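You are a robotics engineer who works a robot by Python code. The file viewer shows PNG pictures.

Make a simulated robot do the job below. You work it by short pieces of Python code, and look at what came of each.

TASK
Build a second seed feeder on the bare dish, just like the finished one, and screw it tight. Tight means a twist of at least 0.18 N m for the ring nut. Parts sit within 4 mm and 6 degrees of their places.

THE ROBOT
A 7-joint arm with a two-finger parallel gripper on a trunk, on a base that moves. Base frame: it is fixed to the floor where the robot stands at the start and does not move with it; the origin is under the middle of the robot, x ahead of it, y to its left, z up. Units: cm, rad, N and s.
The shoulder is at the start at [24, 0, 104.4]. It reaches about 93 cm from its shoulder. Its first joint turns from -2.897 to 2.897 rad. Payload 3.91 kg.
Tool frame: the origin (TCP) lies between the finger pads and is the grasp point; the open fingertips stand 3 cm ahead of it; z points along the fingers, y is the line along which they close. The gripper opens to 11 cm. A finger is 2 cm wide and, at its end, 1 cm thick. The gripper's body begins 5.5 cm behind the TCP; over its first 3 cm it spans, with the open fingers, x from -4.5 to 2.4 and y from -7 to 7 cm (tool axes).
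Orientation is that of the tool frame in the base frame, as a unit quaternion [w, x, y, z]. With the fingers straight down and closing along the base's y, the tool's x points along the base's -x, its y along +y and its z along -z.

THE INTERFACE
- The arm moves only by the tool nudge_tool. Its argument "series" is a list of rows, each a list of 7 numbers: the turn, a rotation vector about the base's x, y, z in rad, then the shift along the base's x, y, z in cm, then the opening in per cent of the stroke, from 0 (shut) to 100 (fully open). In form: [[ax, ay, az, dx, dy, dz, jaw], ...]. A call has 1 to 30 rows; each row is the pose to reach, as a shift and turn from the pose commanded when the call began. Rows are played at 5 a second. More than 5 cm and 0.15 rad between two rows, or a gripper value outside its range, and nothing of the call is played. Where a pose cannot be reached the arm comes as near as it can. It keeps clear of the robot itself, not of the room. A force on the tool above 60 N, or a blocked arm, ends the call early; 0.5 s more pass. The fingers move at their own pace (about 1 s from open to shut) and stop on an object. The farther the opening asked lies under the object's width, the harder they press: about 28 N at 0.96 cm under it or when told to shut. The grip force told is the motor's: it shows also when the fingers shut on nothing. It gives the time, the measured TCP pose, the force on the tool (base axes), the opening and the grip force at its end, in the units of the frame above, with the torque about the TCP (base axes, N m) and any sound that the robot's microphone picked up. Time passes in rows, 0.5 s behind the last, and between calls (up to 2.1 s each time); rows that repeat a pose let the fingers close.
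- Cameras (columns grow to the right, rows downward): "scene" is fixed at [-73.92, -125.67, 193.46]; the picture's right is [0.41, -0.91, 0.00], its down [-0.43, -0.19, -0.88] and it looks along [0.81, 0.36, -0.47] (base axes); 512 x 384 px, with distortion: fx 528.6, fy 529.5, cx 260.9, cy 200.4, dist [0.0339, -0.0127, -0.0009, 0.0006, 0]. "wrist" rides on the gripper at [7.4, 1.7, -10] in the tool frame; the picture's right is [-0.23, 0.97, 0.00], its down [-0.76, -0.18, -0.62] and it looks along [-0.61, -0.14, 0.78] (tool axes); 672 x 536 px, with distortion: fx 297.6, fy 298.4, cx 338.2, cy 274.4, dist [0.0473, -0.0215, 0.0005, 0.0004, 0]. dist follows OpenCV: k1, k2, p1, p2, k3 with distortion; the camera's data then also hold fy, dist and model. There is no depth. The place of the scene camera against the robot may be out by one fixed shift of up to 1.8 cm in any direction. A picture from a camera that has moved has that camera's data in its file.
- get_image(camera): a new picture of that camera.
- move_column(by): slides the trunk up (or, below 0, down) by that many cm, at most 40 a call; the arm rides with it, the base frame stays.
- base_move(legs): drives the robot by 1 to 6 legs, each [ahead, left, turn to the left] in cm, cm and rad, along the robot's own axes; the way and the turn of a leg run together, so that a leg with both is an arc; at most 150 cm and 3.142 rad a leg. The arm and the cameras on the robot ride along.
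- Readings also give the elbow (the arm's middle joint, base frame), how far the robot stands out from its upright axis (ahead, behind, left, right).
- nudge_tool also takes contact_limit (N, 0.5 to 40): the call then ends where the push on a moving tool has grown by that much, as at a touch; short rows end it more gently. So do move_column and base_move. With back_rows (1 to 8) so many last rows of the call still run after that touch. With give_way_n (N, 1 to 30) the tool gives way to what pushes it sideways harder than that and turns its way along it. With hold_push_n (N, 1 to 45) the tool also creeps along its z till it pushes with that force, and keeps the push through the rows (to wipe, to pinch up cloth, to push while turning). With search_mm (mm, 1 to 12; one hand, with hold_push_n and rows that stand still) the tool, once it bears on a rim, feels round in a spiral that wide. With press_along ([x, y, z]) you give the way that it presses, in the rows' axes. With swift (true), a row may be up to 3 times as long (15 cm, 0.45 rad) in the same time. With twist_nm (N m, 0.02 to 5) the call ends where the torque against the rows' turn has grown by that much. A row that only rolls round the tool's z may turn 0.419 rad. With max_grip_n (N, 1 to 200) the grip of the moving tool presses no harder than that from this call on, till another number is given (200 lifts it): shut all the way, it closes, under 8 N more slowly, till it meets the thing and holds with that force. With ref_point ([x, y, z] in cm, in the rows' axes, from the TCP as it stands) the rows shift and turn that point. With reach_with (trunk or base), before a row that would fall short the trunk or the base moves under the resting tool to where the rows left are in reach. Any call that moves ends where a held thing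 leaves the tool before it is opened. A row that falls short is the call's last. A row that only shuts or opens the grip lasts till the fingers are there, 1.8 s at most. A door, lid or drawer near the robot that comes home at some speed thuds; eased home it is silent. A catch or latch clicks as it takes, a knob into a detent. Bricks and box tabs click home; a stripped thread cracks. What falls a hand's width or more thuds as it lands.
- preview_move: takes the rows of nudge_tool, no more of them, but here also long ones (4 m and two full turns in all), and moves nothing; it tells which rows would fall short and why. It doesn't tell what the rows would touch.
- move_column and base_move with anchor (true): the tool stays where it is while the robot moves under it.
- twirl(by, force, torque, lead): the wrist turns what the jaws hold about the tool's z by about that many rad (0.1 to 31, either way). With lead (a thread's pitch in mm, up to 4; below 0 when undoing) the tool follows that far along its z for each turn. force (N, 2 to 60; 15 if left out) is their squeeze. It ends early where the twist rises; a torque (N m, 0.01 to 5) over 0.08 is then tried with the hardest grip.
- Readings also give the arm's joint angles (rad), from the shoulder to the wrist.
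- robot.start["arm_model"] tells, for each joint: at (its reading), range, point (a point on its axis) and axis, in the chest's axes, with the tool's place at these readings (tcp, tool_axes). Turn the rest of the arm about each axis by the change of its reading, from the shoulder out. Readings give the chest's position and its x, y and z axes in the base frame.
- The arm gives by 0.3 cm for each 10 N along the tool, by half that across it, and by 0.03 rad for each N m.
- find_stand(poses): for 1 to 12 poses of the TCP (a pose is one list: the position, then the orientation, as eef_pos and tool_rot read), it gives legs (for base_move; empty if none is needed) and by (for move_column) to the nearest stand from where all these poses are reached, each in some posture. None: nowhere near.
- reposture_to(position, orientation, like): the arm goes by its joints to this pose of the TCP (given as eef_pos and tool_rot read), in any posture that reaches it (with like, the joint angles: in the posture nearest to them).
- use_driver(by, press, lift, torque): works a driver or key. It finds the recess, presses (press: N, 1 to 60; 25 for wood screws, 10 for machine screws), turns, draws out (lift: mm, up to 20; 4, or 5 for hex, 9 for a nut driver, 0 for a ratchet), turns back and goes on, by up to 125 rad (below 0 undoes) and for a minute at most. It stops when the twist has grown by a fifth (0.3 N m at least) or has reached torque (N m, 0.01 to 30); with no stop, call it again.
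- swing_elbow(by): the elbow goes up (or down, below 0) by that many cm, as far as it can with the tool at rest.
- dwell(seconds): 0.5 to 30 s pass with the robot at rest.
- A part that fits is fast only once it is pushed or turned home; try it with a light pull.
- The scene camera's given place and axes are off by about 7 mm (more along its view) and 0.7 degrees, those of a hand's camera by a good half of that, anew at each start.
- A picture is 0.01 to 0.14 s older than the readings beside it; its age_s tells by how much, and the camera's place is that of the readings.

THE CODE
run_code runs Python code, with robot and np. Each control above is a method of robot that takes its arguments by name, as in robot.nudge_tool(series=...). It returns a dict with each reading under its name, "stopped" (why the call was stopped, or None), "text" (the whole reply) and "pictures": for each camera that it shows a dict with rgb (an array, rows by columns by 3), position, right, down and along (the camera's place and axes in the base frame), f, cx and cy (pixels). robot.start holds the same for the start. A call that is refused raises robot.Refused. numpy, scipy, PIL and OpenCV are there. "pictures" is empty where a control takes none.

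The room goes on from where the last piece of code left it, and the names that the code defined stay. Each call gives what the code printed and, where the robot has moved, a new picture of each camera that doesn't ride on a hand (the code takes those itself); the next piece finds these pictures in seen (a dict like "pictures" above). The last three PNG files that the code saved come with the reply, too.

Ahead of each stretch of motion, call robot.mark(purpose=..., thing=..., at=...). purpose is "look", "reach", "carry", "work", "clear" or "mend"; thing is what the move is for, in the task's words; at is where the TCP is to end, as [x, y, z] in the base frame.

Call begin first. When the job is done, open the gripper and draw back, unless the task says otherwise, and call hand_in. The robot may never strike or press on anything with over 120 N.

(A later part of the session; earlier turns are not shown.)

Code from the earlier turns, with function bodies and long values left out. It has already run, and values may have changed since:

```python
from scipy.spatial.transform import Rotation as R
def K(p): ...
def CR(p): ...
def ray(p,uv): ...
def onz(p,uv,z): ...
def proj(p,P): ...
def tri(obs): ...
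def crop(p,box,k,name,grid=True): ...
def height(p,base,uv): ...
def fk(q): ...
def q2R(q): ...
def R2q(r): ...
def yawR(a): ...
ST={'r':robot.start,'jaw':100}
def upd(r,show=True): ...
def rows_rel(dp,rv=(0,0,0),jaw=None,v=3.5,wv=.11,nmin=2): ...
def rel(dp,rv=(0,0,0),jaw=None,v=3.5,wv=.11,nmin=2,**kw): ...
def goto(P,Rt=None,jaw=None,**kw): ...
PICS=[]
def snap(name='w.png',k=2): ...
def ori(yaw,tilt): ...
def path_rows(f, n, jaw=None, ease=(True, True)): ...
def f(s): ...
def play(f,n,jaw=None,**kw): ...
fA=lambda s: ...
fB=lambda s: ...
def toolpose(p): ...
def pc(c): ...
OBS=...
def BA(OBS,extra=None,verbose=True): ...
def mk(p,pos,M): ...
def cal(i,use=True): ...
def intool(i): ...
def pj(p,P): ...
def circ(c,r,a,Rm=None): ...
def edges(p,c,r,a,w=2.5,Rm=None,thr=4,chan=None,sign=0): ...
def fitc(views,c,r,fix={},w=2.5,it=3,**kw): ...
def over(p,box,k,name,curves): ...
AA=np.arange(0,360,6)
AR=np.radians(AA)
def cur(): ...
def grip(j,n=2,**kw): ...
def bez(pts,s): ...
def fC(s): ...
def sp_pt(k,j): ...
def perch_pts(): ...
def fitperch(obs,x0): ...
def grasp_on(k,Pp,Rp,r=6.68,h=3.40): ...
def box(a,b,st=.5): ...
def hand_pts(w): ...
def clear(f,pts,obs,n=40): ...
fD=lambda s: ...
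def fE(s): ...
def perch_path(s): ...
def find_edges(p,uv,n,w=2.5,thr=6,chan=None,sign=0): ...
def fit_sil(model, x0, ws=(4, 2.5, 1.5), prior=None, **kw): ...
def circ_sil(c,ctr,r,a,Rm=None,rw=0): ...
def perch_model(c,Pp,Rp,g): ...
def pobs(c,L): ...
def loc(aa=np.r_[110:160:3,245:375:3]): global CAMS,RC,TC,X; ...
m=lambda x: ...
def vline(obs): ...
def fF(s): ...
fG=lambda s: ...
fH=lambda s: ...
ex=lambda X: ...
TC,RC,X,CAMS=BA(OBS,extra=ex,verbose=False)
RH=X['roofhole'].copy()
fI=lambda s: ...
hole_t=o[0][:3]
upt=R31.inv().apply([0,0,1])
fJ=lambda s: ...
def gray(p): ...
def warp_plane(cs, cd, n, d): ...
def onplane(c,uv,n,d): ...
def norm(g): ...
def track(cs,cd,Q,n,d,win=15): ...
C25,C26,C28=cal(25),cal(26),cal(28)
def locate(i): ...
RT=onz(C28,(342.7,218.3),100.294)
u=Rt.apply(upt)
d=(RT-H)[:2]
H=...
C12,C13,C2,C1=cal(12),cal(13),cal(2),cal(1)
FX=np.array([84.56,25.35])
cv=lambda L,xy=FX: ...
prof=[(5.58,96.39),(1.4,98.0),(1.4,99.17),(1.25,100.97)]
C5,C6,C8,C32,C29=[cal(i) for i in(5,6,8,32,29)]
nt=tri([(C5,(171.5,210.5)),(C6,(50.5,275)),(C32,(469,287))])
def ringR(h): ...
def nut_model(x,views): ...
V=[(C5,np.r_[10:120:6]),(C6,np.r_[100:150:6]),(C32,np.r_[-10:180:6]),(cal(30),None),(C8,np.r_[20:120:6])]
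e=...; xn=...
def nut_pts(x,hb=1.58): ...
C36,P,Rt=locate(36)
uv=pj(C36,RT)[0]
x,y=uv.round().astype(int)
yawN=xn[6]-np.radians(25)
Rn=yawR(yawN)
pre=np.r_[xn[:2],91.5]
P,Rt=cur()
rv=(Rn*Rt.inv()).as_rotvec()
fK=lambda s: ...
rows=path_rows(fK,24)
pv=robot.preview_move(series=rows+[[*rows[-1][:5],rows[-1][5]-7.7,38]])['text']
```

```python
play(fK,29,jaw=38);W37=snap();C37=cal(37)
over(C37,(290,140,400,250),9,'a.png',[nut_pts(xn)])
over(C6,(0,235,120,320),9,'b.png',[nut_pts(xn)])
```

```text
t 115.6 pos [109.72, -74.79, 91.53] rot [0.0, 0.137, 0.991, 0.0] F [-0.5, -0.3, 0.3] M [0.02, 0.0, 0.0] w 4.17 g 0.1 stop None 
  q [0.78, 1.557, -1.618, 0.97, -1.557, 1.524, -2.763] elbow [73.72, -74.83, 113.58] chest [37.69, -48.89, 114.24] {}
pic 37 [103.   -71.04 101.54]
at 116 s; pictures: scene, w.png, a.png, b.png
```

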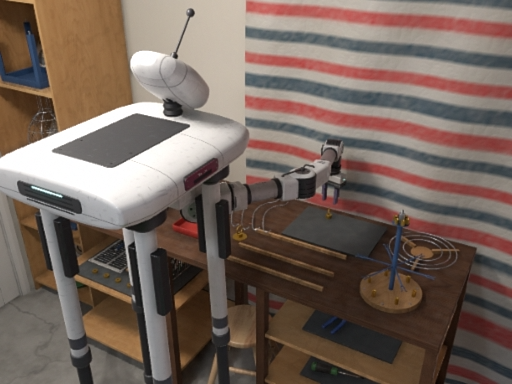

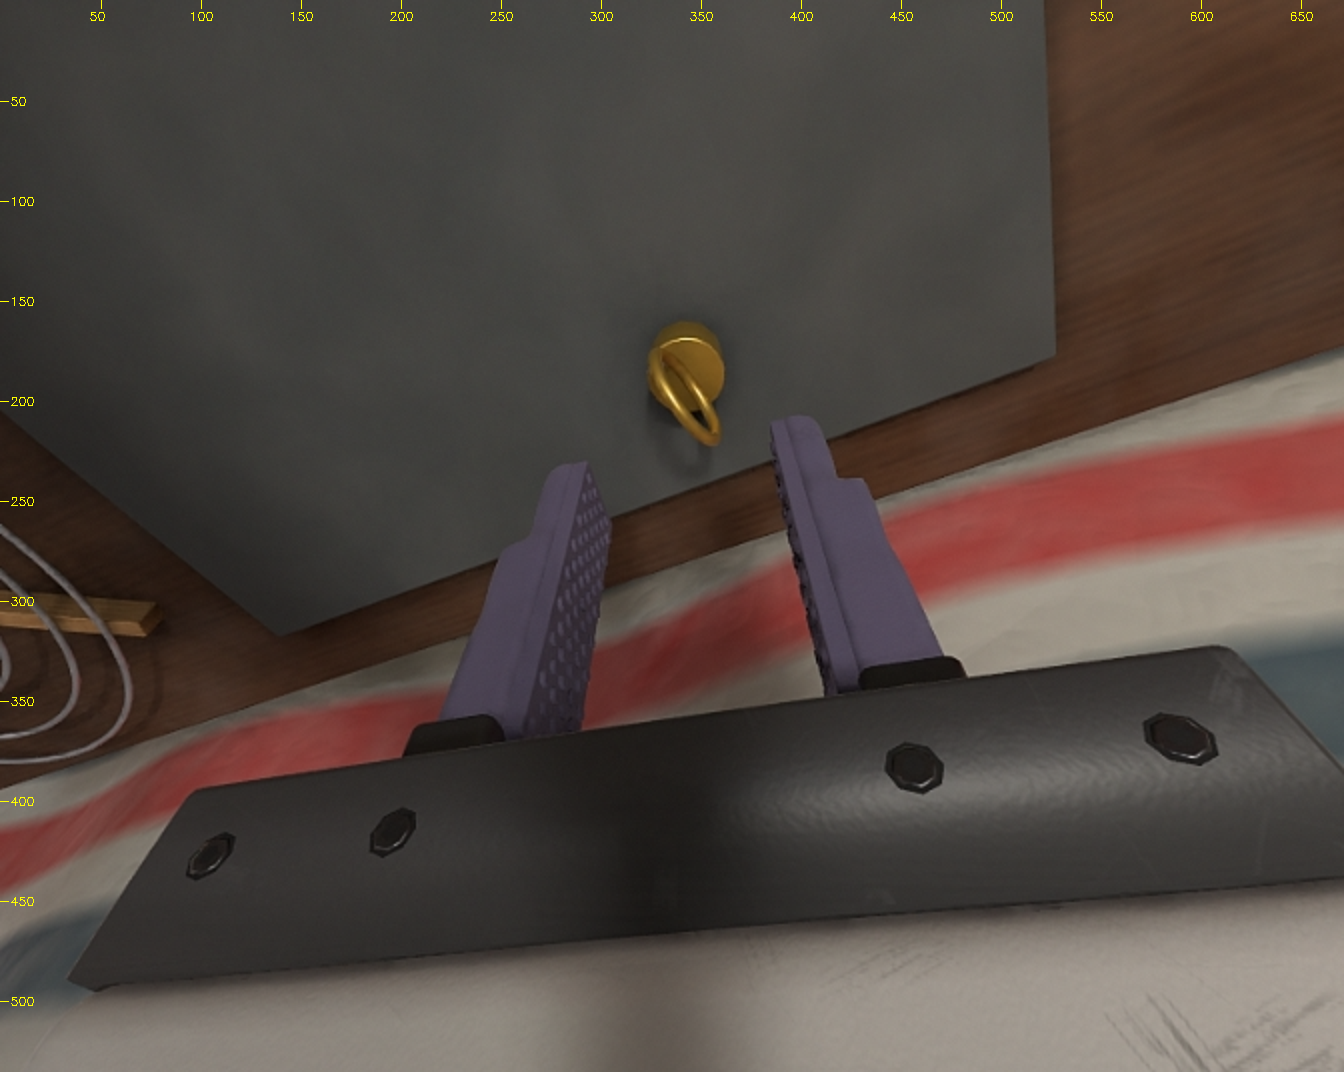

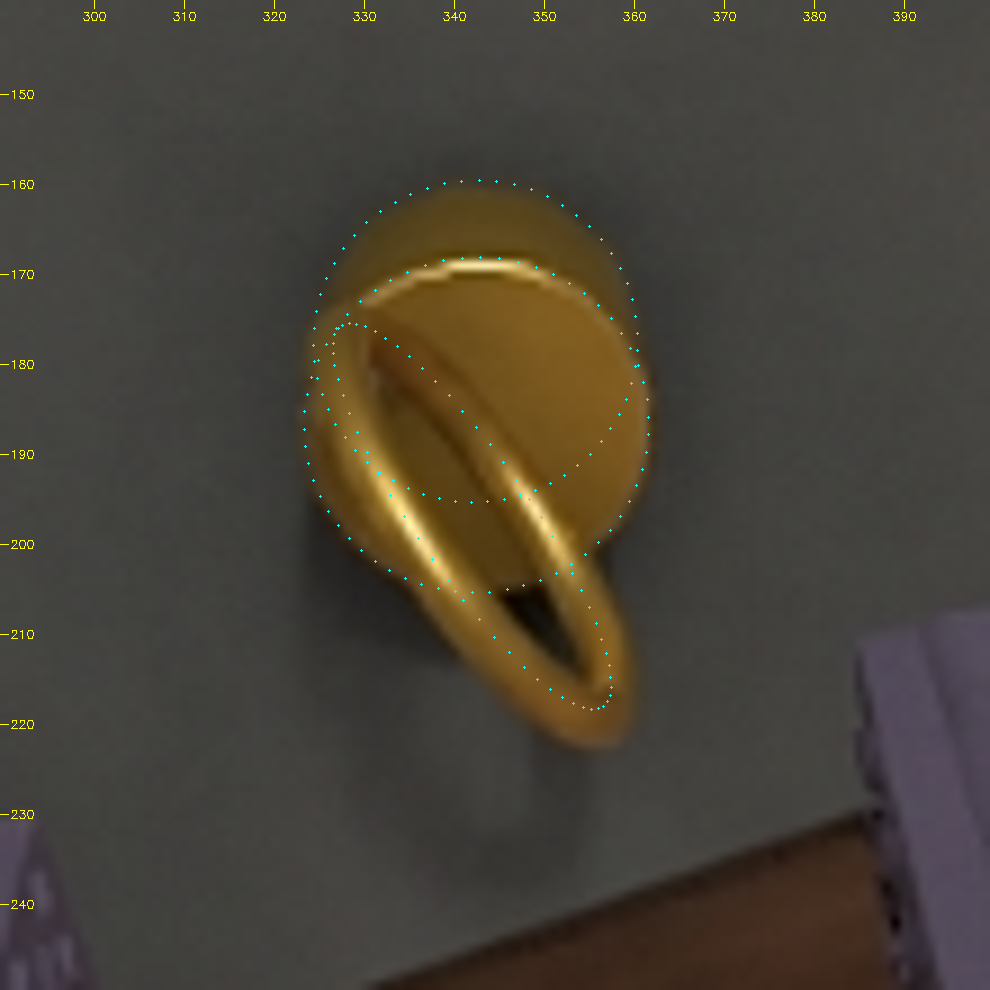

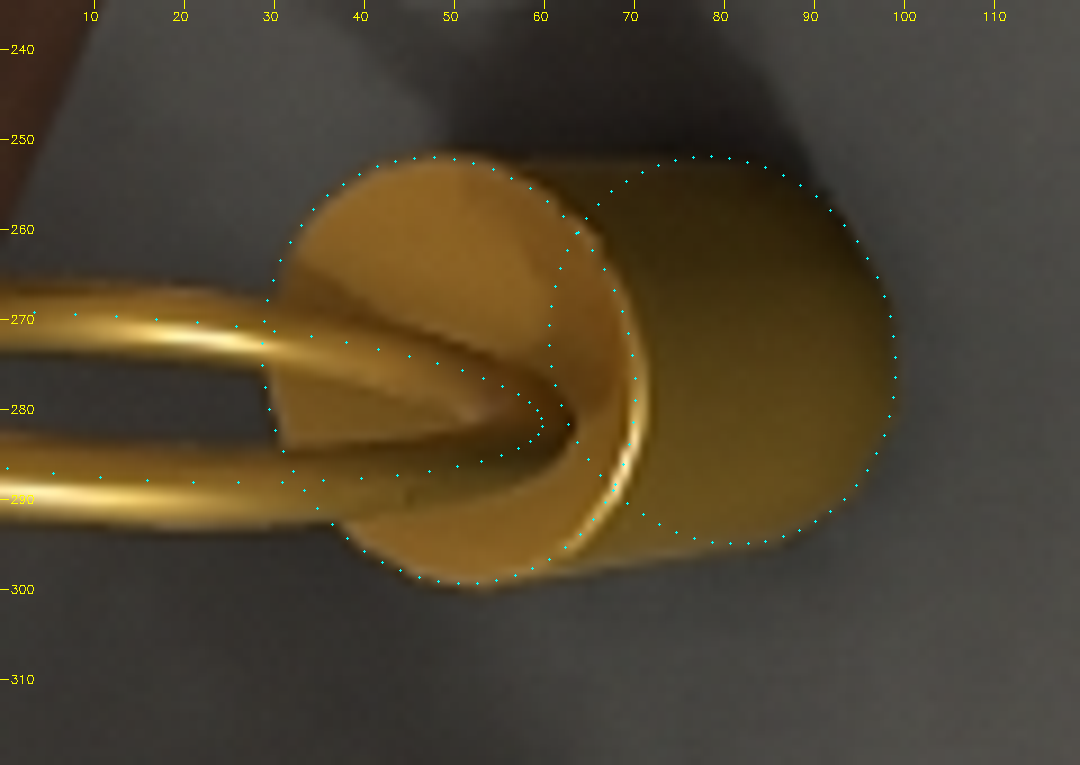

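```python
V.append((C37,np.r_[-20:60:6]))
xn,*e=fit_sil(lambda x:nut_model(x,V),xn,ws=(3,2,1.5),chan=[1,0,-1],sign=-1,thr=3);print(xn,np.degrees(xn[6]),e)
P,Rt=cur()
goto([*xn[:2],84.05],Rn,jaw=36,v=1.5)
W38=snap(None);C38=cal(38);V.append((C38,np.r_[-20:70:6]))
xn,*e=fit_sil(lambda x:nut_model(x,V),xn,ws=(3,2,1.5),chan=[1,0,-1],sign=-1,thr=3);print(xn,np.degrees(xn[6]),e)
x1,*e=fit_sil(lambda x:nut_model(np.r_[x,xn[2:]],V[-1:]),xn[:2],ws=(3,2,1.5),chan=[1,0,-1],sign=-1,thr=3)
P,Rt=cur();print(P,x1,Rt.inv().apply(np.r_[x1,xn[2]]-P))
over(C38,(280,180,410,340),7,'a.png',[nut_pts(np.r_[x1,xn[2:]])])
```

```text
[109.719 -74.699  80.929   1.191   3.038   1.499   0.154] 8.813700015717417 [0.21, [21, 19, 21, 3, 21, 32, 18, 20, 17, 21, 14]]
t 117.5 pos [109.7, -74.66, 84.01] rot [0.0, 0.132, 0.991, 0.0] F [-0.6, 0.1, 1.4] M [0.0, -0.02, -0.01] w 4.17 g 0.0 stop None 
  q [0.763, 1.459, -1.669, 0.929, -1.602, 1.426, -2.787] elbow [74.09, -74.32, 109.86] chest [37.7, -48.89, 114.24] {}
pic 38 [102.98 -71.05  94.22]
[109.733 -74.699  80.918   1.188   3.064   1.492   0.149] 8.553701647030605 [0.29, [21, 17, 21, 3, 21, 32, 18, 20, 17, 21, 14, 21, 15]]
[109.676 -74.656  84.087] [109.759 -74.693] [-0.091 -0.014  3.168]
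at 117 s; pictures: scene, a.png
```

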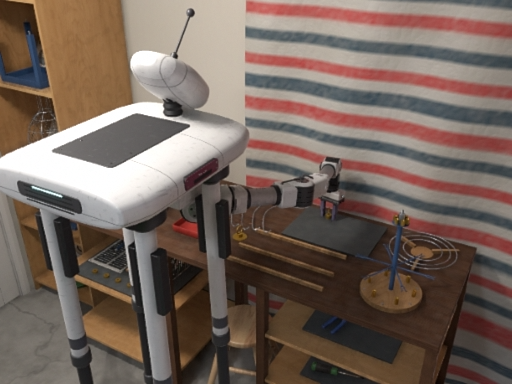

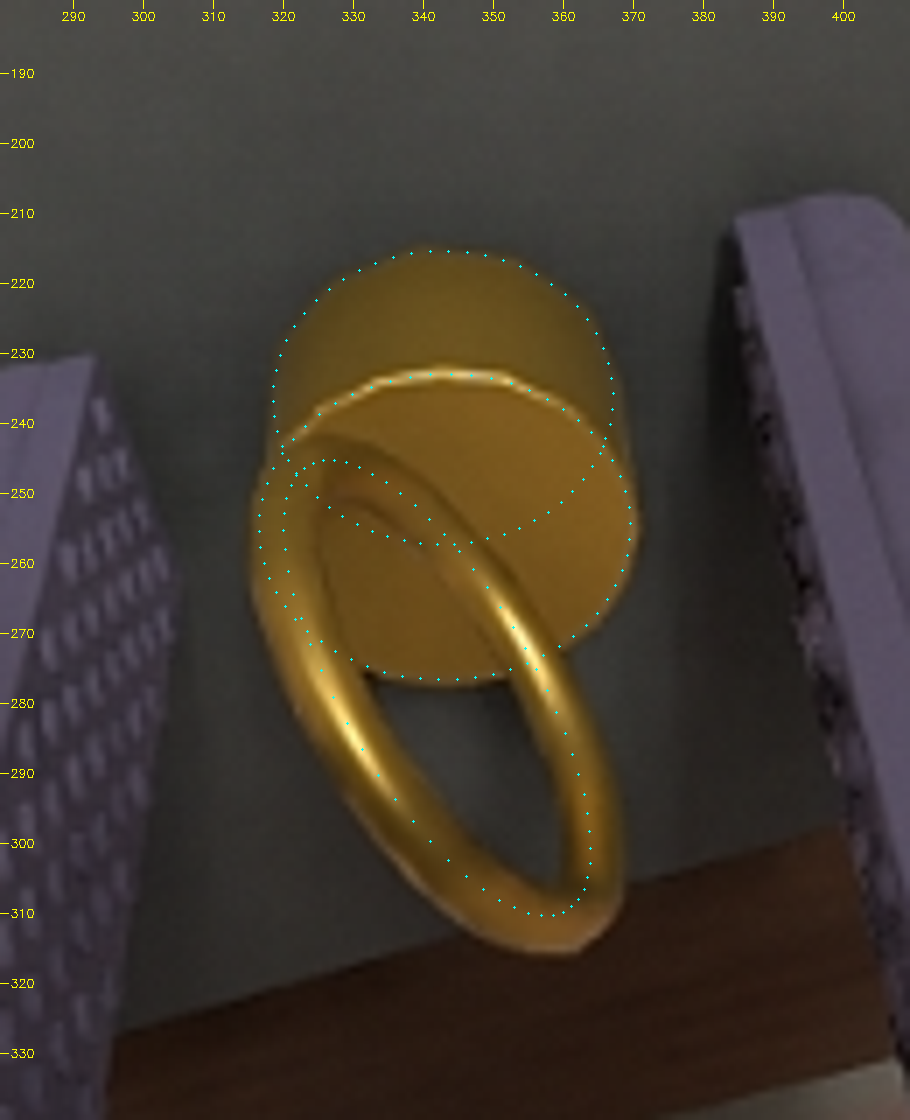

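```python
ST['jaw']=0;upd(robot.nudge_tool(series=[[0,0,0,.09,-.025,.03,30],[0,0,0,.09,-.025,.03,0],[0,0,0,.09,-.025,.03,0]]))
W39=snap(None);P39,R39=cur()
robot.mark(purpose='carry',thing='ring nut',at=[86.3,-2.4,103.5])
rel([0,0,5],v=2)
W40=snap(None)
Pq,Rq=toolpose(W38)
for i in(39,40):
    c=mk(PICS[i],C38['position'],CR(C38))
    x1,*e=fit_sil(lambda x:nut_model(np.r_[x[:2],xn[2:6],x[2]],[(c,np.r_[-20:70:6])]),[109.7,-74.68,xn[6]],ws=(4,3,2,1.5),chan=[1,0,-1],sign=-1,thr=3);print(i,Rq.inv().apply(np.r_[x1[:2],xn[2]]-Pq),x1[2],e)
xh=np.r_[x1[:2],xn[2:6],x1[2]]
over(c,(280,180,410,340),7,'a.png',[nut_pts(xh)])
```

```text
t 118.8 pos [109.74, -74.6, 84.11] rot [0.0, 0.133, 0.991, 0.0] F [-0.7, 0.4, 0.6] M [-0.02, 0.02, 0.03] w 2.41 g 27.9 stop None 
  q [0.759, 1.461, -1.669, 0.923, -1.6, 1.428, -2.791] elbow [73.88, -74.13, 109.78] chest [37.7, -48.89, 114.24] {}
pic 39 [103.03 -71.08  94.17]
t 120.0 pos [109.8, -74.44, 89.16] rot [-0.001, 0.133, 0.991, -0.001] F [-0.1, 0.5, -0.6] M [-0.01, 0.0, 0.02] w 2.41 g 27.9 stop None 
  q [0.775, 1.527, -1.639, 0.962, -1.567, 1.491, -2.772] elbow [73.8, -74.59, 112.32] chest [37.7, -48.89, 114.24] {}
pic 40 [103.11 -71.    98.98]
39 [0.053 0.003 3.168] 0.09823800472470362 [0.23, [21, 10]]
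40 [0.056 0.007 3.168] 0.05445405349911841 [0.19, [20, 7]]
at 120 s; pictures: scene, a.png
```

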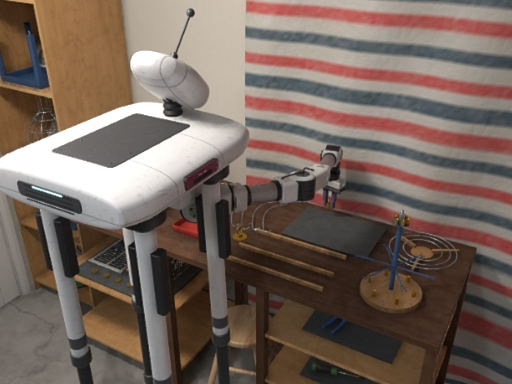

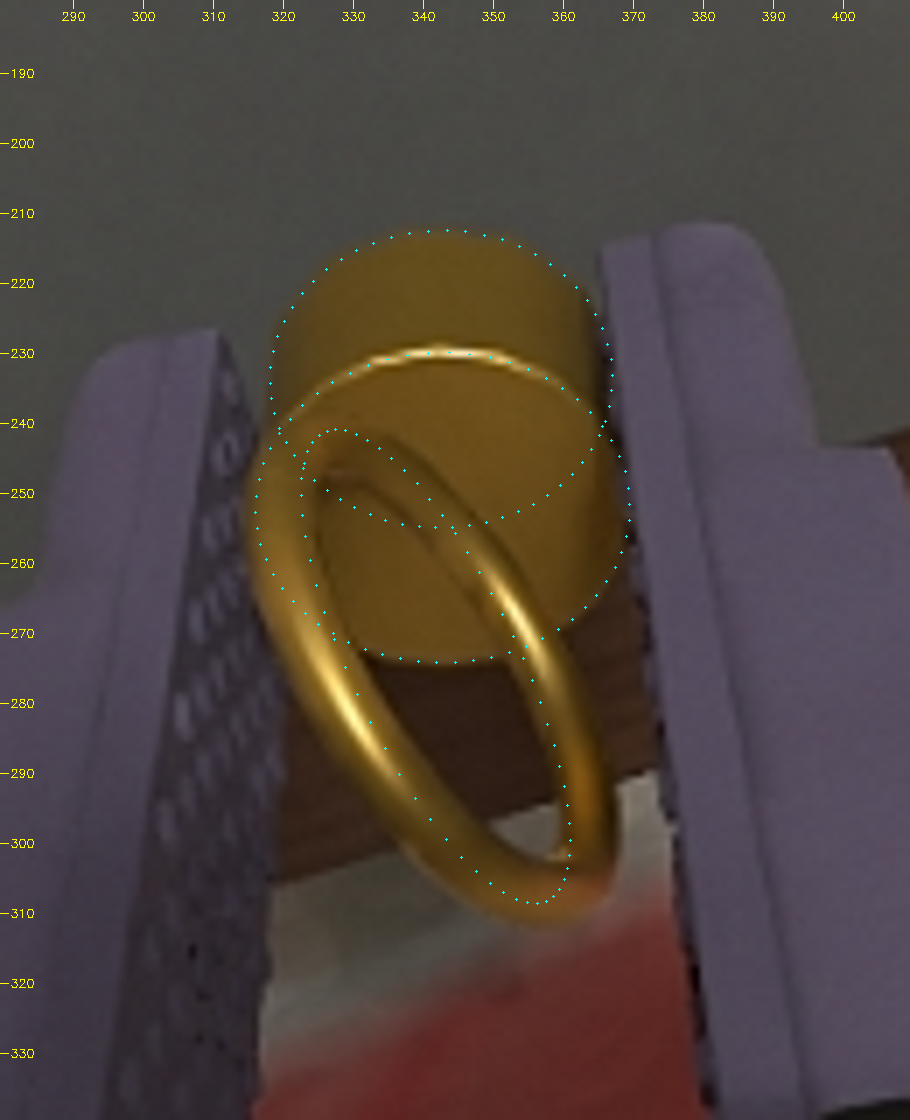

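```python
nut_t=np.array([-.01,0,3.28]);upt=R39.inv().apply([0,0,1]);print(upt)
P,Rt=cur();yawS=np.radians(63);Rs=yawR(yawS);end=RT+[0,0,6.7];rv=(Rs*Rt.inv()).as_rotvec()
fL=lambda s:(bez([P,[107,-62,101],[91,-14,114],end],s),R.from_rotvec(rv*s**1.5)*Rt)
rows=np.array(path_rows(fL,30));print(np.linalg.norm(np.diff(rows[:,3:6],axis=0),axis=1).max())
pv=robot.preview_move(series=rows.tolist())['text'];print(pv)
if pv.startswith('every'):
    play(fL,30);W41=snap();C41=cal(41);P,Rt=cur();print(P,Rt.apply(upt))
    uv=pj(C41,RT)[0];print(uv);x,y=uv.round().astype(int);over(C41,(x-35,y-40,x+35,y+30),14,'b.png',[circ(RT,.28,AR),circ([*RT[:2],99.15],1.4,AR)])
```

```text
[ 0. -0. -1.]
4.233965521650157
every row is in reach
t 126.4 pos [86.47, -2.23, 106.93] rot [-0.002, -0.519, 0.855, 0.0] F [0.6, 0.3, -1.1] M [0.02, 0.03, 0.01] w 2.41 g 28.0 stop None 
  q [-0.339, 1.777, -1.494, 1.237, -1.396, 1.712, -2.723] elbow [81.1, -37.26, 121.81] chest [37.7, -48.89, 114.28] {}
pic 41 [ 81.49  -8.08 117.09]
[ 86.429  -2.292 106.982] [0.003 0.002 1.   ]
[342.289 201.56 ]
at 126 s; pictures: scene, w.png, b.png
```

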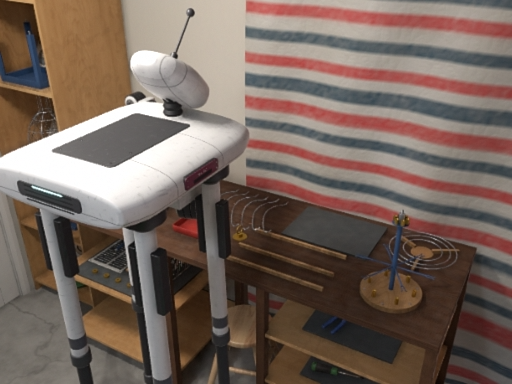

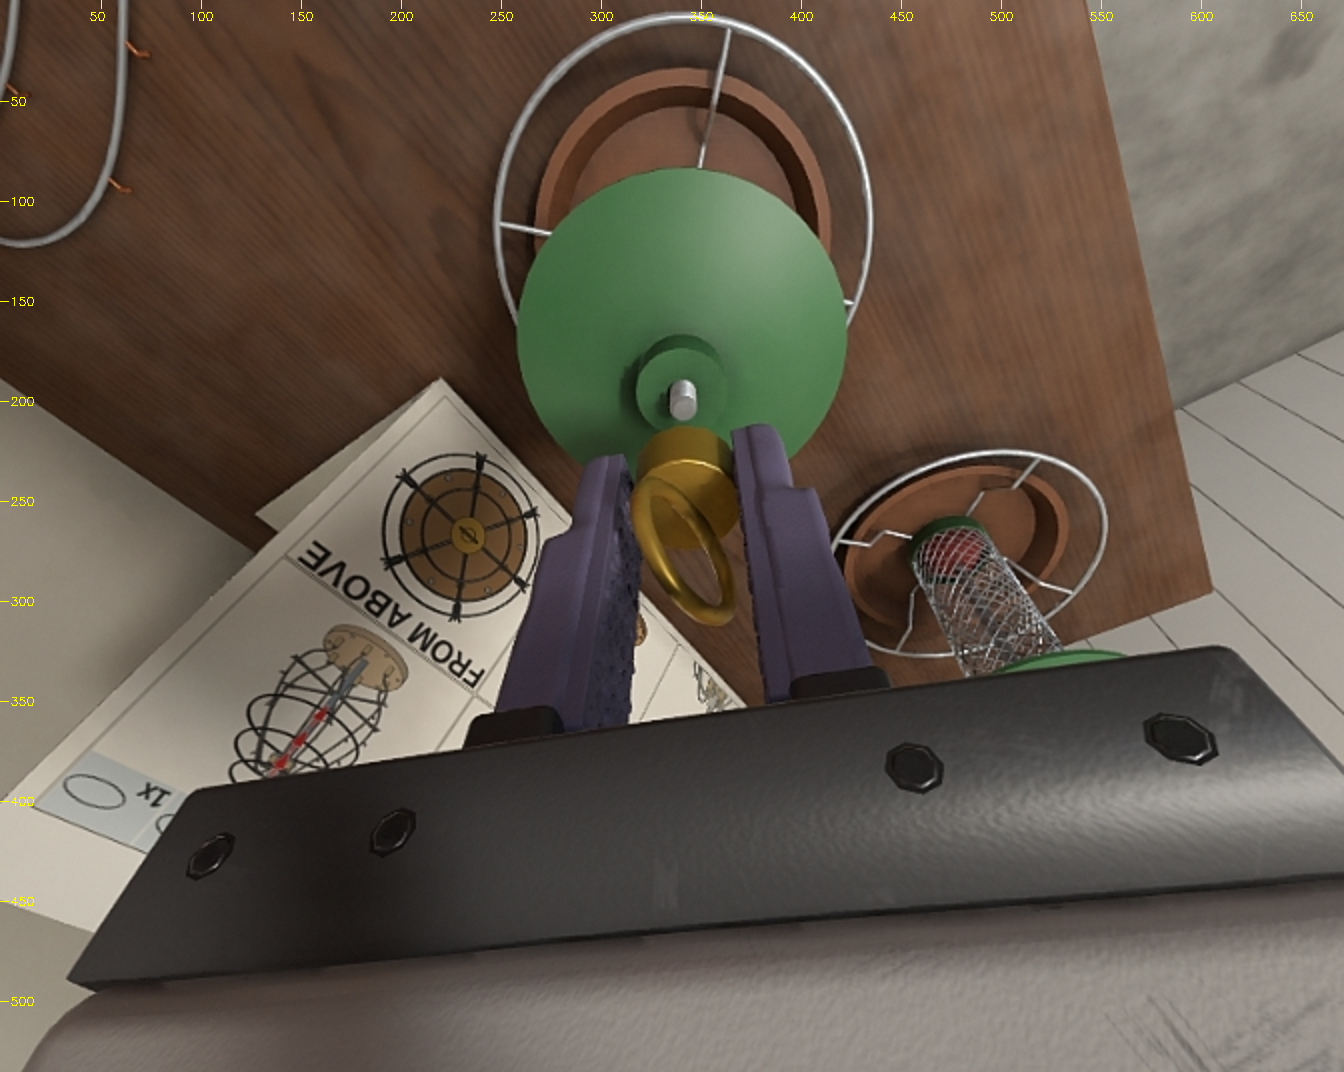

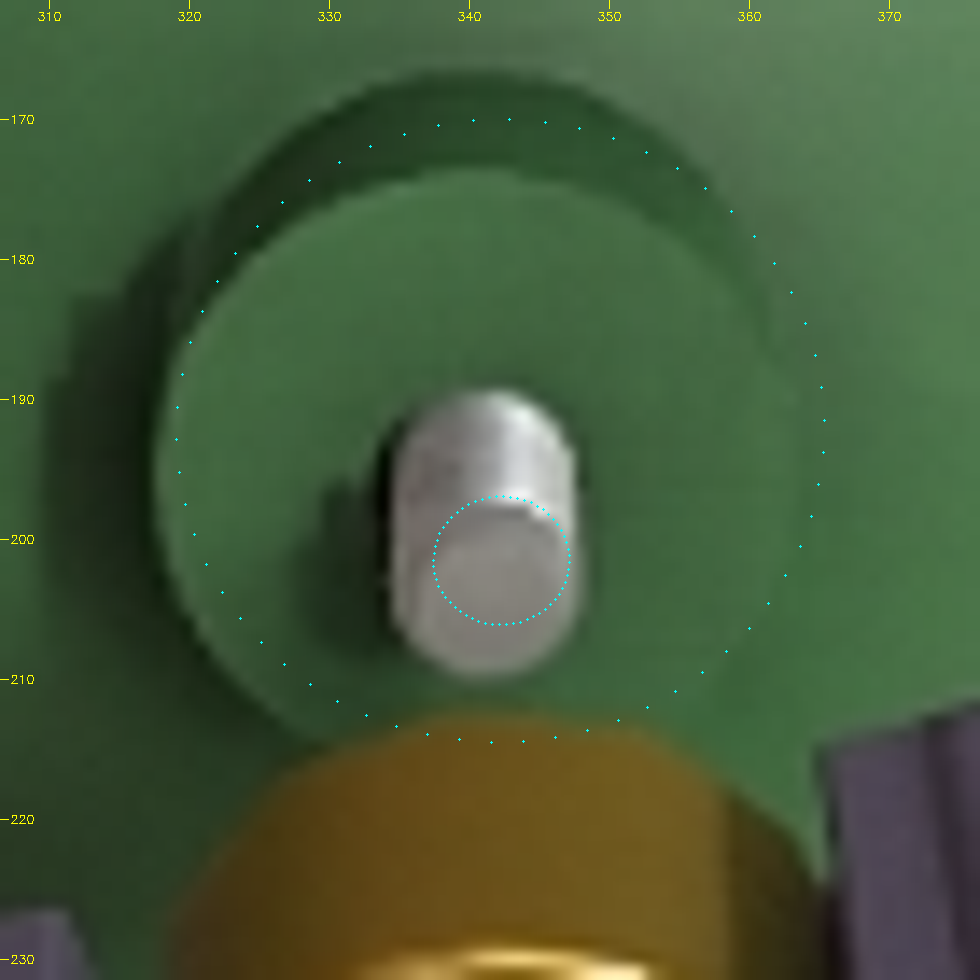

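```python
nut_c=RC.inv().apply(nut_t-TC)
OBS['rodtop2'][41]=(341.1,204.7);OBS['rodtop2'][36]=(340.2,215.1)
o=fitc([(C41,np.r_[150:320:4])],X['dishc2'],7.58,fix={2:82.58},w=4);print(o);OBS['dishc2'][41]=tuple(pj(C41,o[0][:3])[0])
OBS['cardc'][41]=(220,188.3)
for i in (29,30):
    c=cal(i);o=fitc([(c,AA)],X['roofhole'],.43,fix={2:X['roofhole'][2]},w=3);OBS['roofhole'][i]=tuple(pj(c,o[0][:3])[0])
C28old=C28
TC,RC,X,CAMS=BA(OBS,extra=ex,verbose=True)
C41=cal(41);N=C41['position']+CR(C41)@nut_c;print('nut',N,'rod',onz(C41,(341.1,204.7),X['rodtop2'][2]),'nut in tool',TC+RC.apply(nut_c))
rimA=np.r_[130:340:4]
print('rim',fitc([(C41,rimA)],[*X['rodtop2'][:2],96.45],5.56,w=4,chan=[-1,1,0],sign=-1,fix={2:96.45}))
```

```text
(array([86.514, -2.286, 82.58 ,  7.592]), 0.09, [43])
cost 47.9717036825902 168 dt [ 0.045 -0.086  0.652] dr [ 0.318 -0.01   0.277] fx [1.035 2.809] sd [0.035 0.019 0.071 0.001 0.001 0.001 0.043 0.082]
[[ 0.02   0.035  0.049  0.609 -0.851  0.138]
 [ 0.009  0.012  0.002 -0.645 -0.262 -0.039]
 [-0.005 -0.005 -0.013 -0.056  0.308  0.135]
 [ 0.002  0.01  -0.01  -0.588  0.105  0.862]
 [ 0.014 -0.076 -0.051 -0.317 -0.205 -0.65 ]
 [ 0.046  0.022  0.033 -0.11  -0.115  0.298]
 [-0.012  0.001  0.001  0.187 -0.122 -0.226]
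 [-0.023 -0.009 -0.015  0.09   0.037  0.208]
 [-0.011  0.013 -0.013  0.259  0.192  0.131]
 [ 0.04   0.004  0.021  0.065  0.099 -0.134]
 [-0.005  0.002 -0.01  -0.021 -0.032  0.005]
 [ 0.004 -0.021 -0.002 -0.206 -0.034 -0.051]
 [-0.02   0.009 -0.001  0.073  0.172  0.051]
 [-0.031 -0.008 -0.005 -0.072  0.255  0.031]
 [ 0.018 -0.002  0.011 -0.019 -0.225 -0.041]
 [ 0.034  0.005  0.011  0.046 -0.158 -0.064]
 [-0.023  0.042  0.01   0.169  0.232 -0.542]
 [ 0.03  -0.008 -0.011  0.092 -0.27   0.438]
 [-0.009  0.026 -0.006  0.179  0.033 -0.117]
 [ 0.015 -0.002  0.004 -0.019 -0.223  0.063]
 [-0.009 -0.017  0.047  0.3   -0.06  -0.073]
 [ 0.019  0.016 -0.009  0.113 -0.023  0.076]
 [ 0.063 -0.004 -0.006 -0.347 -0.183 -0.23 ]
 [-0.023 -0.036  0.011 -0.107  0.072  0.001]
 [-0.009  0.006 -0.006  0.005  0.007 -0.   ]
 [-0.051  0.013 -0.013  0.026  0.094 -0.001]
 [-0.099 -0.042 -0.023 -0.306  0.328 -0.028]]
rodtop [ 86.386  -2.304 100.308] [0.2, 0.4, 0.2, 0.1, 0.0, 0.2]
roofhole [ 97.368 -69.494  84.248] [0.2, 0.4, 0.3, 0.3, 0.2, 0.0, 0.2, 0.3, 0.1]
conehole [ 99.785 -86.801  83.807] [0.4, 0.6, 0.4, 0.3, 0.2]
L_low [103.724 -83.897  81.255] [0.4, 0.3, 0.3, 0.8, 0.5, 0.3]
L_up [105.141 -82.894  83.377] [0.4, 0.4, 0.0, 0.3, 0.6, 0.5]
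L_ring [107.16  -81.376  83.707] [0.2, 0.4, 0.1, 0.3, 0.4]
R_low [ 95.778 -89.699  81.239] [0.1, 0.3, 0.3, 0.1]
R_up [ 94.424 -90.76   83.416] [0.3, 0.3, 0.2, 0.3]
R_ring [ 92.375 -92.152  83.853] [0.2, 0.2, 0.2]
F_ring [105.179 -94.102  83.814] [0.4, 0.2, 0.2]
N_ring [ 94.365 -79.417  83.792] [0.3, 0.7, 0.1, 0.3, 0.1]
N_up [ 95.885 -81.515  83.382] [0.3, 0.2, 0.2]
N_low [ 96.864 -82.819  81.401] [0.2, 0.3, 0.3]
matc [ 91.085 -61.367  80.533] [0.9, 0.3, 1.2, 0.8, 0.4]
matc2 [ 87.664 -95.934  80.875] [0.3, 0.3, 0.2, 0.3, 0.4]
tblc [70.586 44.303 80.198] [1.5, 0.3, 0.6]
dishc [86.392 -2.308 82.671] [0.3, 0.4, 0.2, 0.1, 0.2, 0.3, 0.2, 0.3, 0.0]
dishc2 [86.351 -2.383 82.671] [0.1, 0.5, 0.2, 0.3, 0.2, 0.4]
rodtop2 [ 86.361  -2.38  100.308] [0.3, 0.3, 0.3, 0.3]
cardc [102.474  -6.703  80.487] [0.8, 0.4, 0.5, 0.2, 0.3, 0.1, 0.2, 0.1, 0.2, 0.4, 0.1]
[[0.8, -0.1], [-0.3, 1.0], [-0.9, -0.8], [-1.1, 0.4], [0.4, -0.4], [-1.4, 0.0]]
nut [ 86.316  -2.346 103.685] rod [ 86.378  -2.374 100.308] nut in tool [0.004 0.004 3.274]
rim (array([86.467, -2.329, 96.45 ,  5.526]), 0.1, [53])
at 126 s; pictures: none, as the robot has not moved
```

```python
RT=onz(C41,(341.1,204.7),100.308)
def rim(c,aa=rimA): return fitc([(c,aa)],[86.45,-2.33,96.5],5.53,w=5,chan=[-1,1,0],sign=-1,fix={3:5.52})[0][:3]
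rim41=rim(C41);print(rim41)
rel([.12,.02,-2.9],rv=[.002,-.002,0],v=1.0,contact_limit=4)
W42=snap(None);C42=cal(42);N=C42['position']+CR(C42)@nut_c;r42=rim(C42);d=RT+(r42-rim41)-N;print(N,r42,d,cur()[1].apply(upt))
if np.linalg.norm(d[:2])<.25:
    zs=np.arange(.1,1.25,.1)
    rows=[[0,0,0,*(.7*d[:2]*min(1,z/.2)),-float(z),0] for z in zs]
    upd(robot.nudge_tool(series=np.array(rows).tolist(),contact_limit=4))
    W43=snap();C43=cal(43);N=C43['position']+CR(C43)@nut_c;r43=rim(C43);d=RT+(r43-rim41)-N;print(N,r43,d,cur()[1].apply(upt))
    crop(C43,(280,170,410,330),7,'a.png')
```

```text
[86.462 -2.336 96.472]
t 128.1 pos [86.32, -2.38, 104.07] rot [0.0, -0.523, 0.852, -0.001] F [0.6, 0.6, -0.9] M [0.01, -0.04, 0.0] w 2.41 g 28.1 stop None 
  q [-0.325, 1.74, -1.518, 1.274, -1.422, 1.672, -2.719] elbow [81.27, -38.06, 120.88] chest [37.7, -48.9, 114.28] {}
pic 42 [ 81.46  -8.22 114.13]
[ 86.336  -2.415 100.816] [86.489 -2.283 96.499] [ 0.069  0.093 -0.481] [0.001 0.001 1.   ]
t 130.7 pos [86.41, -2.3, 102.85] rot [-0.001, -0.523, 0.852, -0.001] F [-1.4, 0.4, -0.8] M [0.04, 0.03, -0.01] w 2.41 g 27.9 stop None 
  q [-0.323, 1.724, -1.529, 1.281, -1.433, 1.656, -2.716] elbow [81.34, -38.05, 120.19] chest [37.69, -48.89, 114.28] {}
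pic 43 [ 81.55  -8.15 113.  ]
[86.398 -2.355 99.624] [86.518 -2.296 96.48 ] [0.035 0.02  0.692] [0.002 0.002 1.   ]
at 131 s; pictures: scene, w.png, a.png
```

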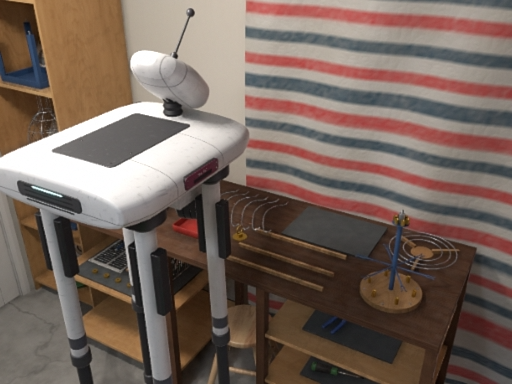

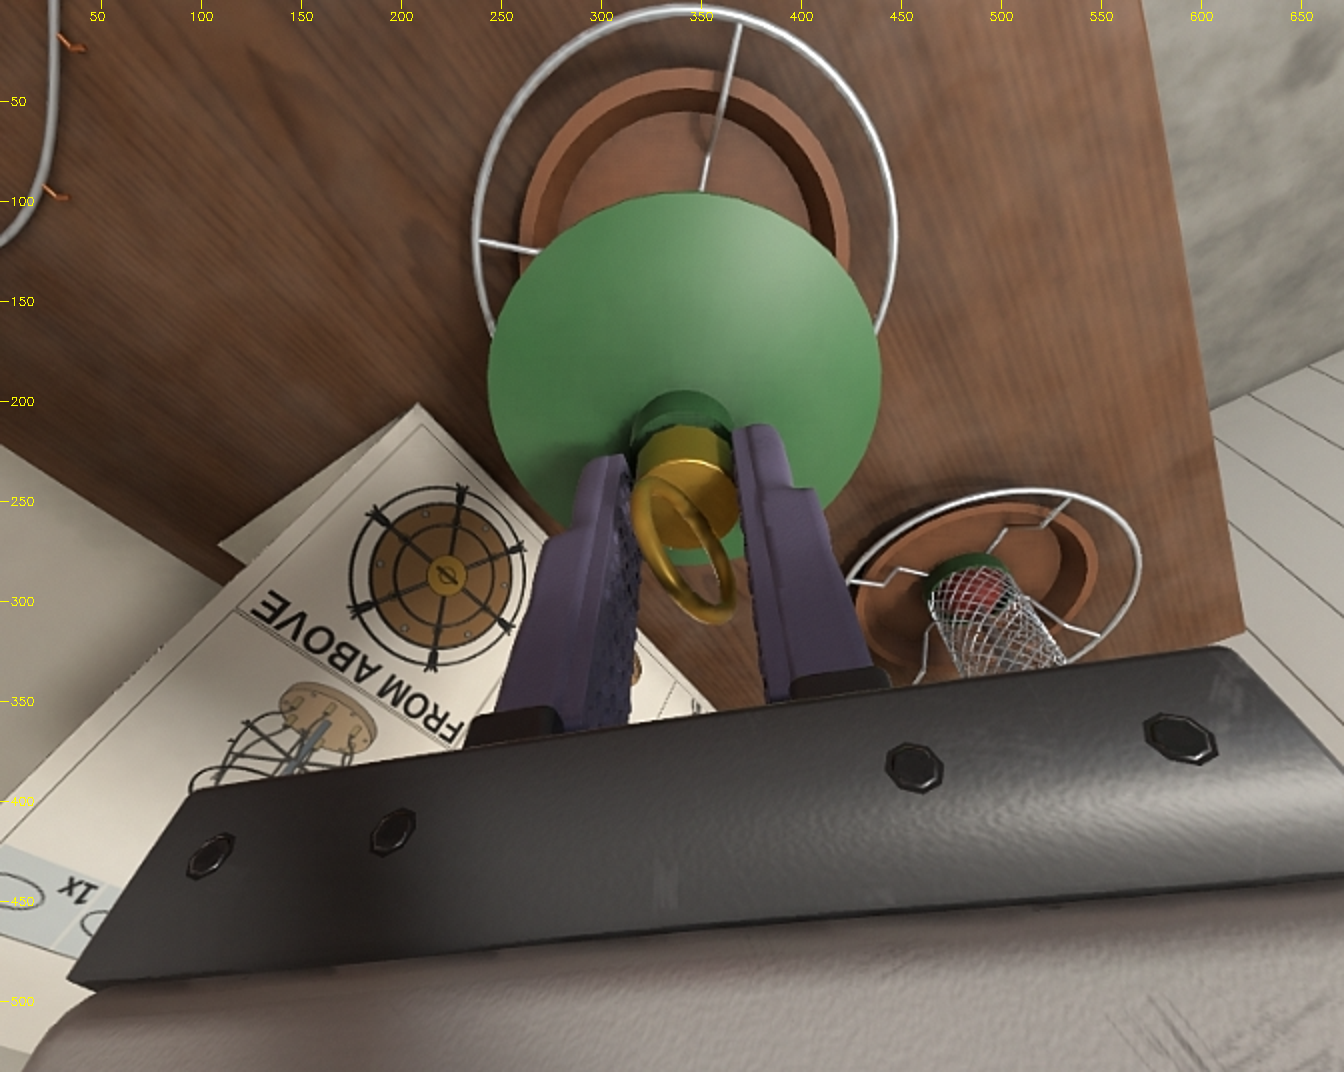

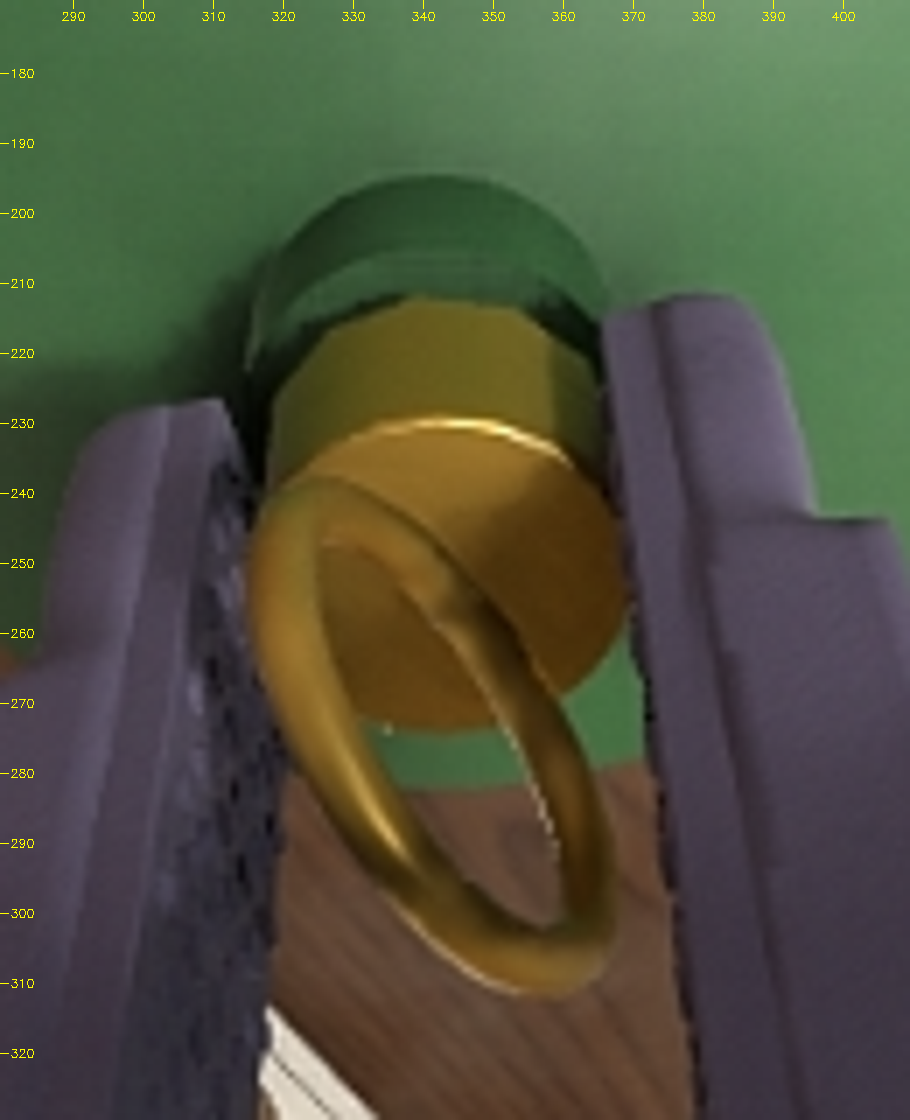

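```python
rows=[[0,0,0,0,0,-float(z),0] for z in np.arange(.07,.65,.07)]
upd(robot.nudge_tool(series=rows,contact_limit=4))
W44=snap(None);C44=cal(44);N=C44['position']+CR(C44)@nut_c;r44=rim(C44);d=RT+(r44-rim41)-N;print(N,r44,d)
crop(C44,(280,170,410,330),7,'a.png');print(ST['r']['text'])
# pitch from the side view
C13=cal(13);a_=height(C13,X['rodtop'],(568.8,242.7));b_=height(C13,X['rodtop'],(614.7,260.3));print(a_,b_,(b_[2]-a_[2])/11)
```

```text
t 132.1 pos [86.41, -2.3, 102.85] rot [-0.001, -0.523, 0.852, -0.001] F [-0.9, 0.8, -0.4] M [-0.02, 0.02, 0.03] w 2.41 g 28.1 stop stopped in row 4: the force on the tool changed by as much as was asked; the commanded pose now lies on the row's line, as far along as the tool got 
  q [-0.323, 1.724, -1.529, 1.281, -1.433, 1.656, -2.716] elbow [81.34, -38.05, 120.19] chest [37.69, -48.89, 114.28] {}
pic 44 [ 81.56  -8.15 113.  ]
[86.403 -2.355 99.625] [86.522 -2.295 96.481] [0.034 0.021 0.691]
clock: 132.1
eef_pos: [86.41, -2.3, 102.85]
tool_rot: [-0.001, -0.523, 0.852, -0.001]
contact_force: [-0.9, 0.8, -0.4]
moment: [-0.02, 0.02, 0.03]
width: 2.41
grasp_force: 28.1
joint angles: [-0.323, 1.724, -1.529, 1.281, -1.433, 1.656, -2.716]
elbow: [81.34, -38.05, 120.19]
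joints allow a turn about the tool's z of: [5.934, -0.175]
trunk travel left (down, up): [-65.8, 2.4]
robot x, y, heading: [23.83, -47.69, -0.086]
stands out: [64.9, 34.0, 55.3, 34.0]
chest position: [37.69, -48.89, 114.28]
chest axes: [[0.9963, -0.0862, 0.0001], [0.0862, 0.9963, 0.0], [-0.0001, 0.0, 1.0]]
stopped in row 4: the force on the tool changed by as much as was asked; the commanded pose now lies on the row's line, as far along as the tool got
[86.364 -2.304 98.725] [ 86.36   -2.303 100.107] 0.1256515057927097
at 132 s; pictures: scene, a.png
```

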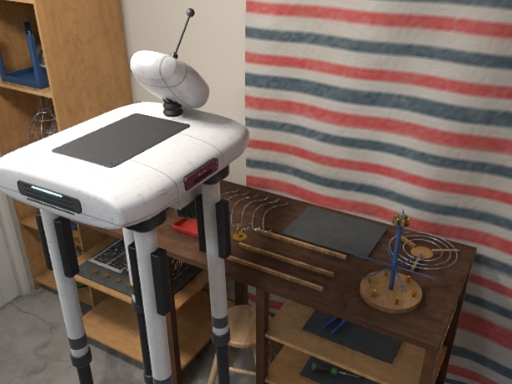

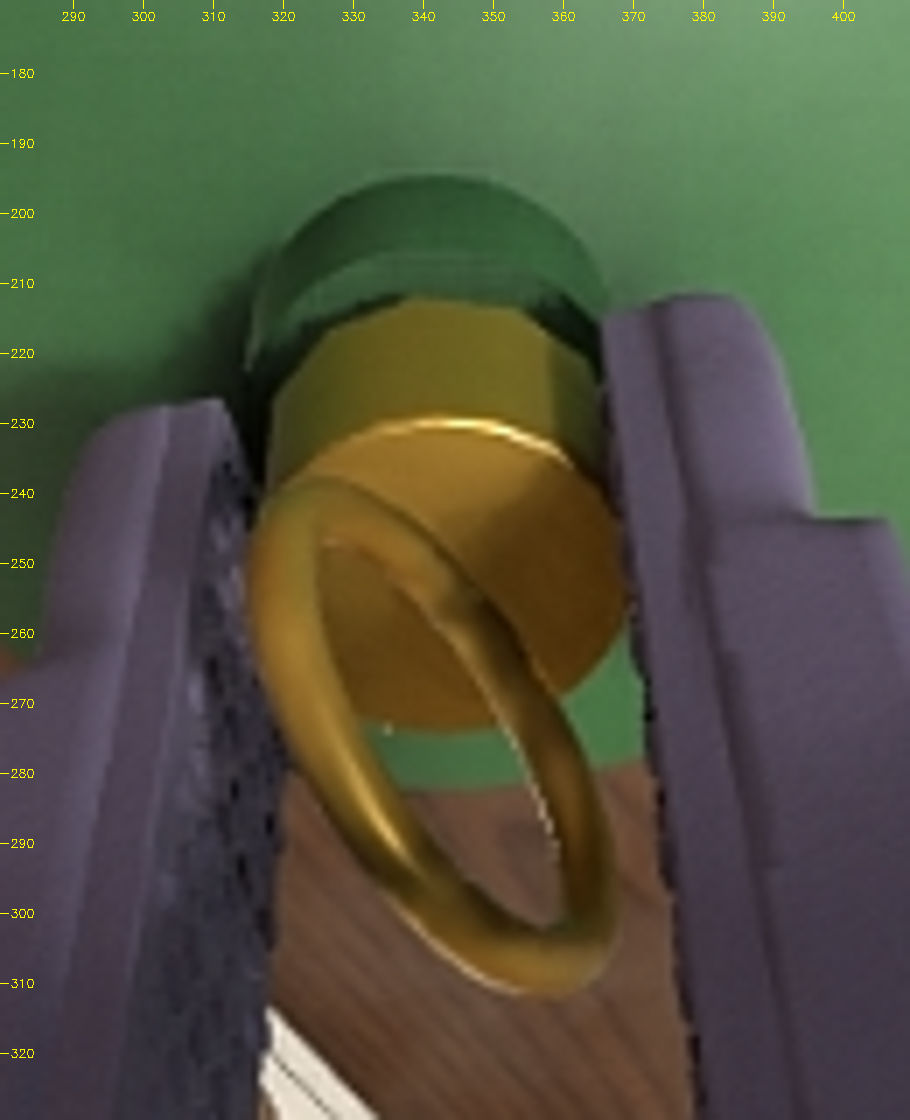

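```python
robot.mark(purpose='work',thing='ring nut',at=[86.4,-2.35,102.4])
def roll_rows(ang,jaw,step=.3,dz=0):
    n=int(np.ceil(abs(ang)/step))+1
    w=np.ones(n);w[0]=w[-1]=.5;s=np.cumsum(w)/w.sum()
    return [[0,0,float(-ang*k),0,0,float(dz*k),jaw] for k in s]
r=upd(robot.nudge_tool(series=roll_rows(5.45,0,.25),hold_push_n=4,twist_nm=.15));print(r['text'])
def chk(name='a.png'):
    W=snap(None);c=cal(-1);P,Rt=cur();hx=np.degrees(np.arctan2(*Rt.as_matrix()[1::-1,0]))
    rr=rim(c,hx+np.r_[-113:97:4]);print('heading',round(hx,1),'TCP',P,'rim',rr,'TCP above rim',round(P[2]-rr[2],3))
    crop(c,(0,0,672,400),2,name);return c,P,Rt,rr
print('before',cur()[0][2], toolpose(W44)[0][2]-r44[2])
c,P,Rt,rr=chk();crop(c,(280,170,410,330),7,'b.png')
```

```text
t 137.1 pos [86.24, -2.37, 102.72] rot [-0.002, 0.822, -0.569, 0.0] F [-1.2, 0.6, 4.1] M [0.08, 0.06, 0.04] w 2.41 g 28.2 stop None 
  q [-0.354, 1.97, -1.876, 1.286, -1.1, 1.41, 2.665] elbow [79.5, -37.63, 127.43] chest [37.67, -48.9, 114.29] {}
clock: 137.1
eef_pos: [86.24, -2.37, 102.72]
tool_rot: [-0.002, 0.822, -0.569, 0.0]
contact_force: [-1.2, 0.6, 4.1]
moment: [0.08, 0.06, 0.04]
width: 2.41
grasp_force: 28.2
joint angles: [-0.354, 1.97, -1.876, 1.286, -1.1, 1.41, 2.665]
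elbow: [79.5, -37.63, 127.43]
joints allow a turn about the tool's z of: [0.349, -5.585]
trunk travel left (down, up): [-65.8, 2.4]
robot x, y, heading: [23.83, -47.69, -0.086]
stands out: [64.6, 34.0, 55.3, 34.0]
chest position: [37.67, -48.9, 114.29]
chest axes: [[0.9963, -0.0861, 0.0003], [0.0861, 0.9963, 0.0001], [-0.0003, -0.0001, 1.0]]
before 102.75027153893447 6.418438442416047
pic 45 [ 87.22  -9.85 112.69]
heading -69.4 TCP [ 86.332  -2.345 102.73 ] rim [86.398 -2.265 96.435] TCP above rim 6.295
at 137 s; pictures: scene, a.png, b.png
```

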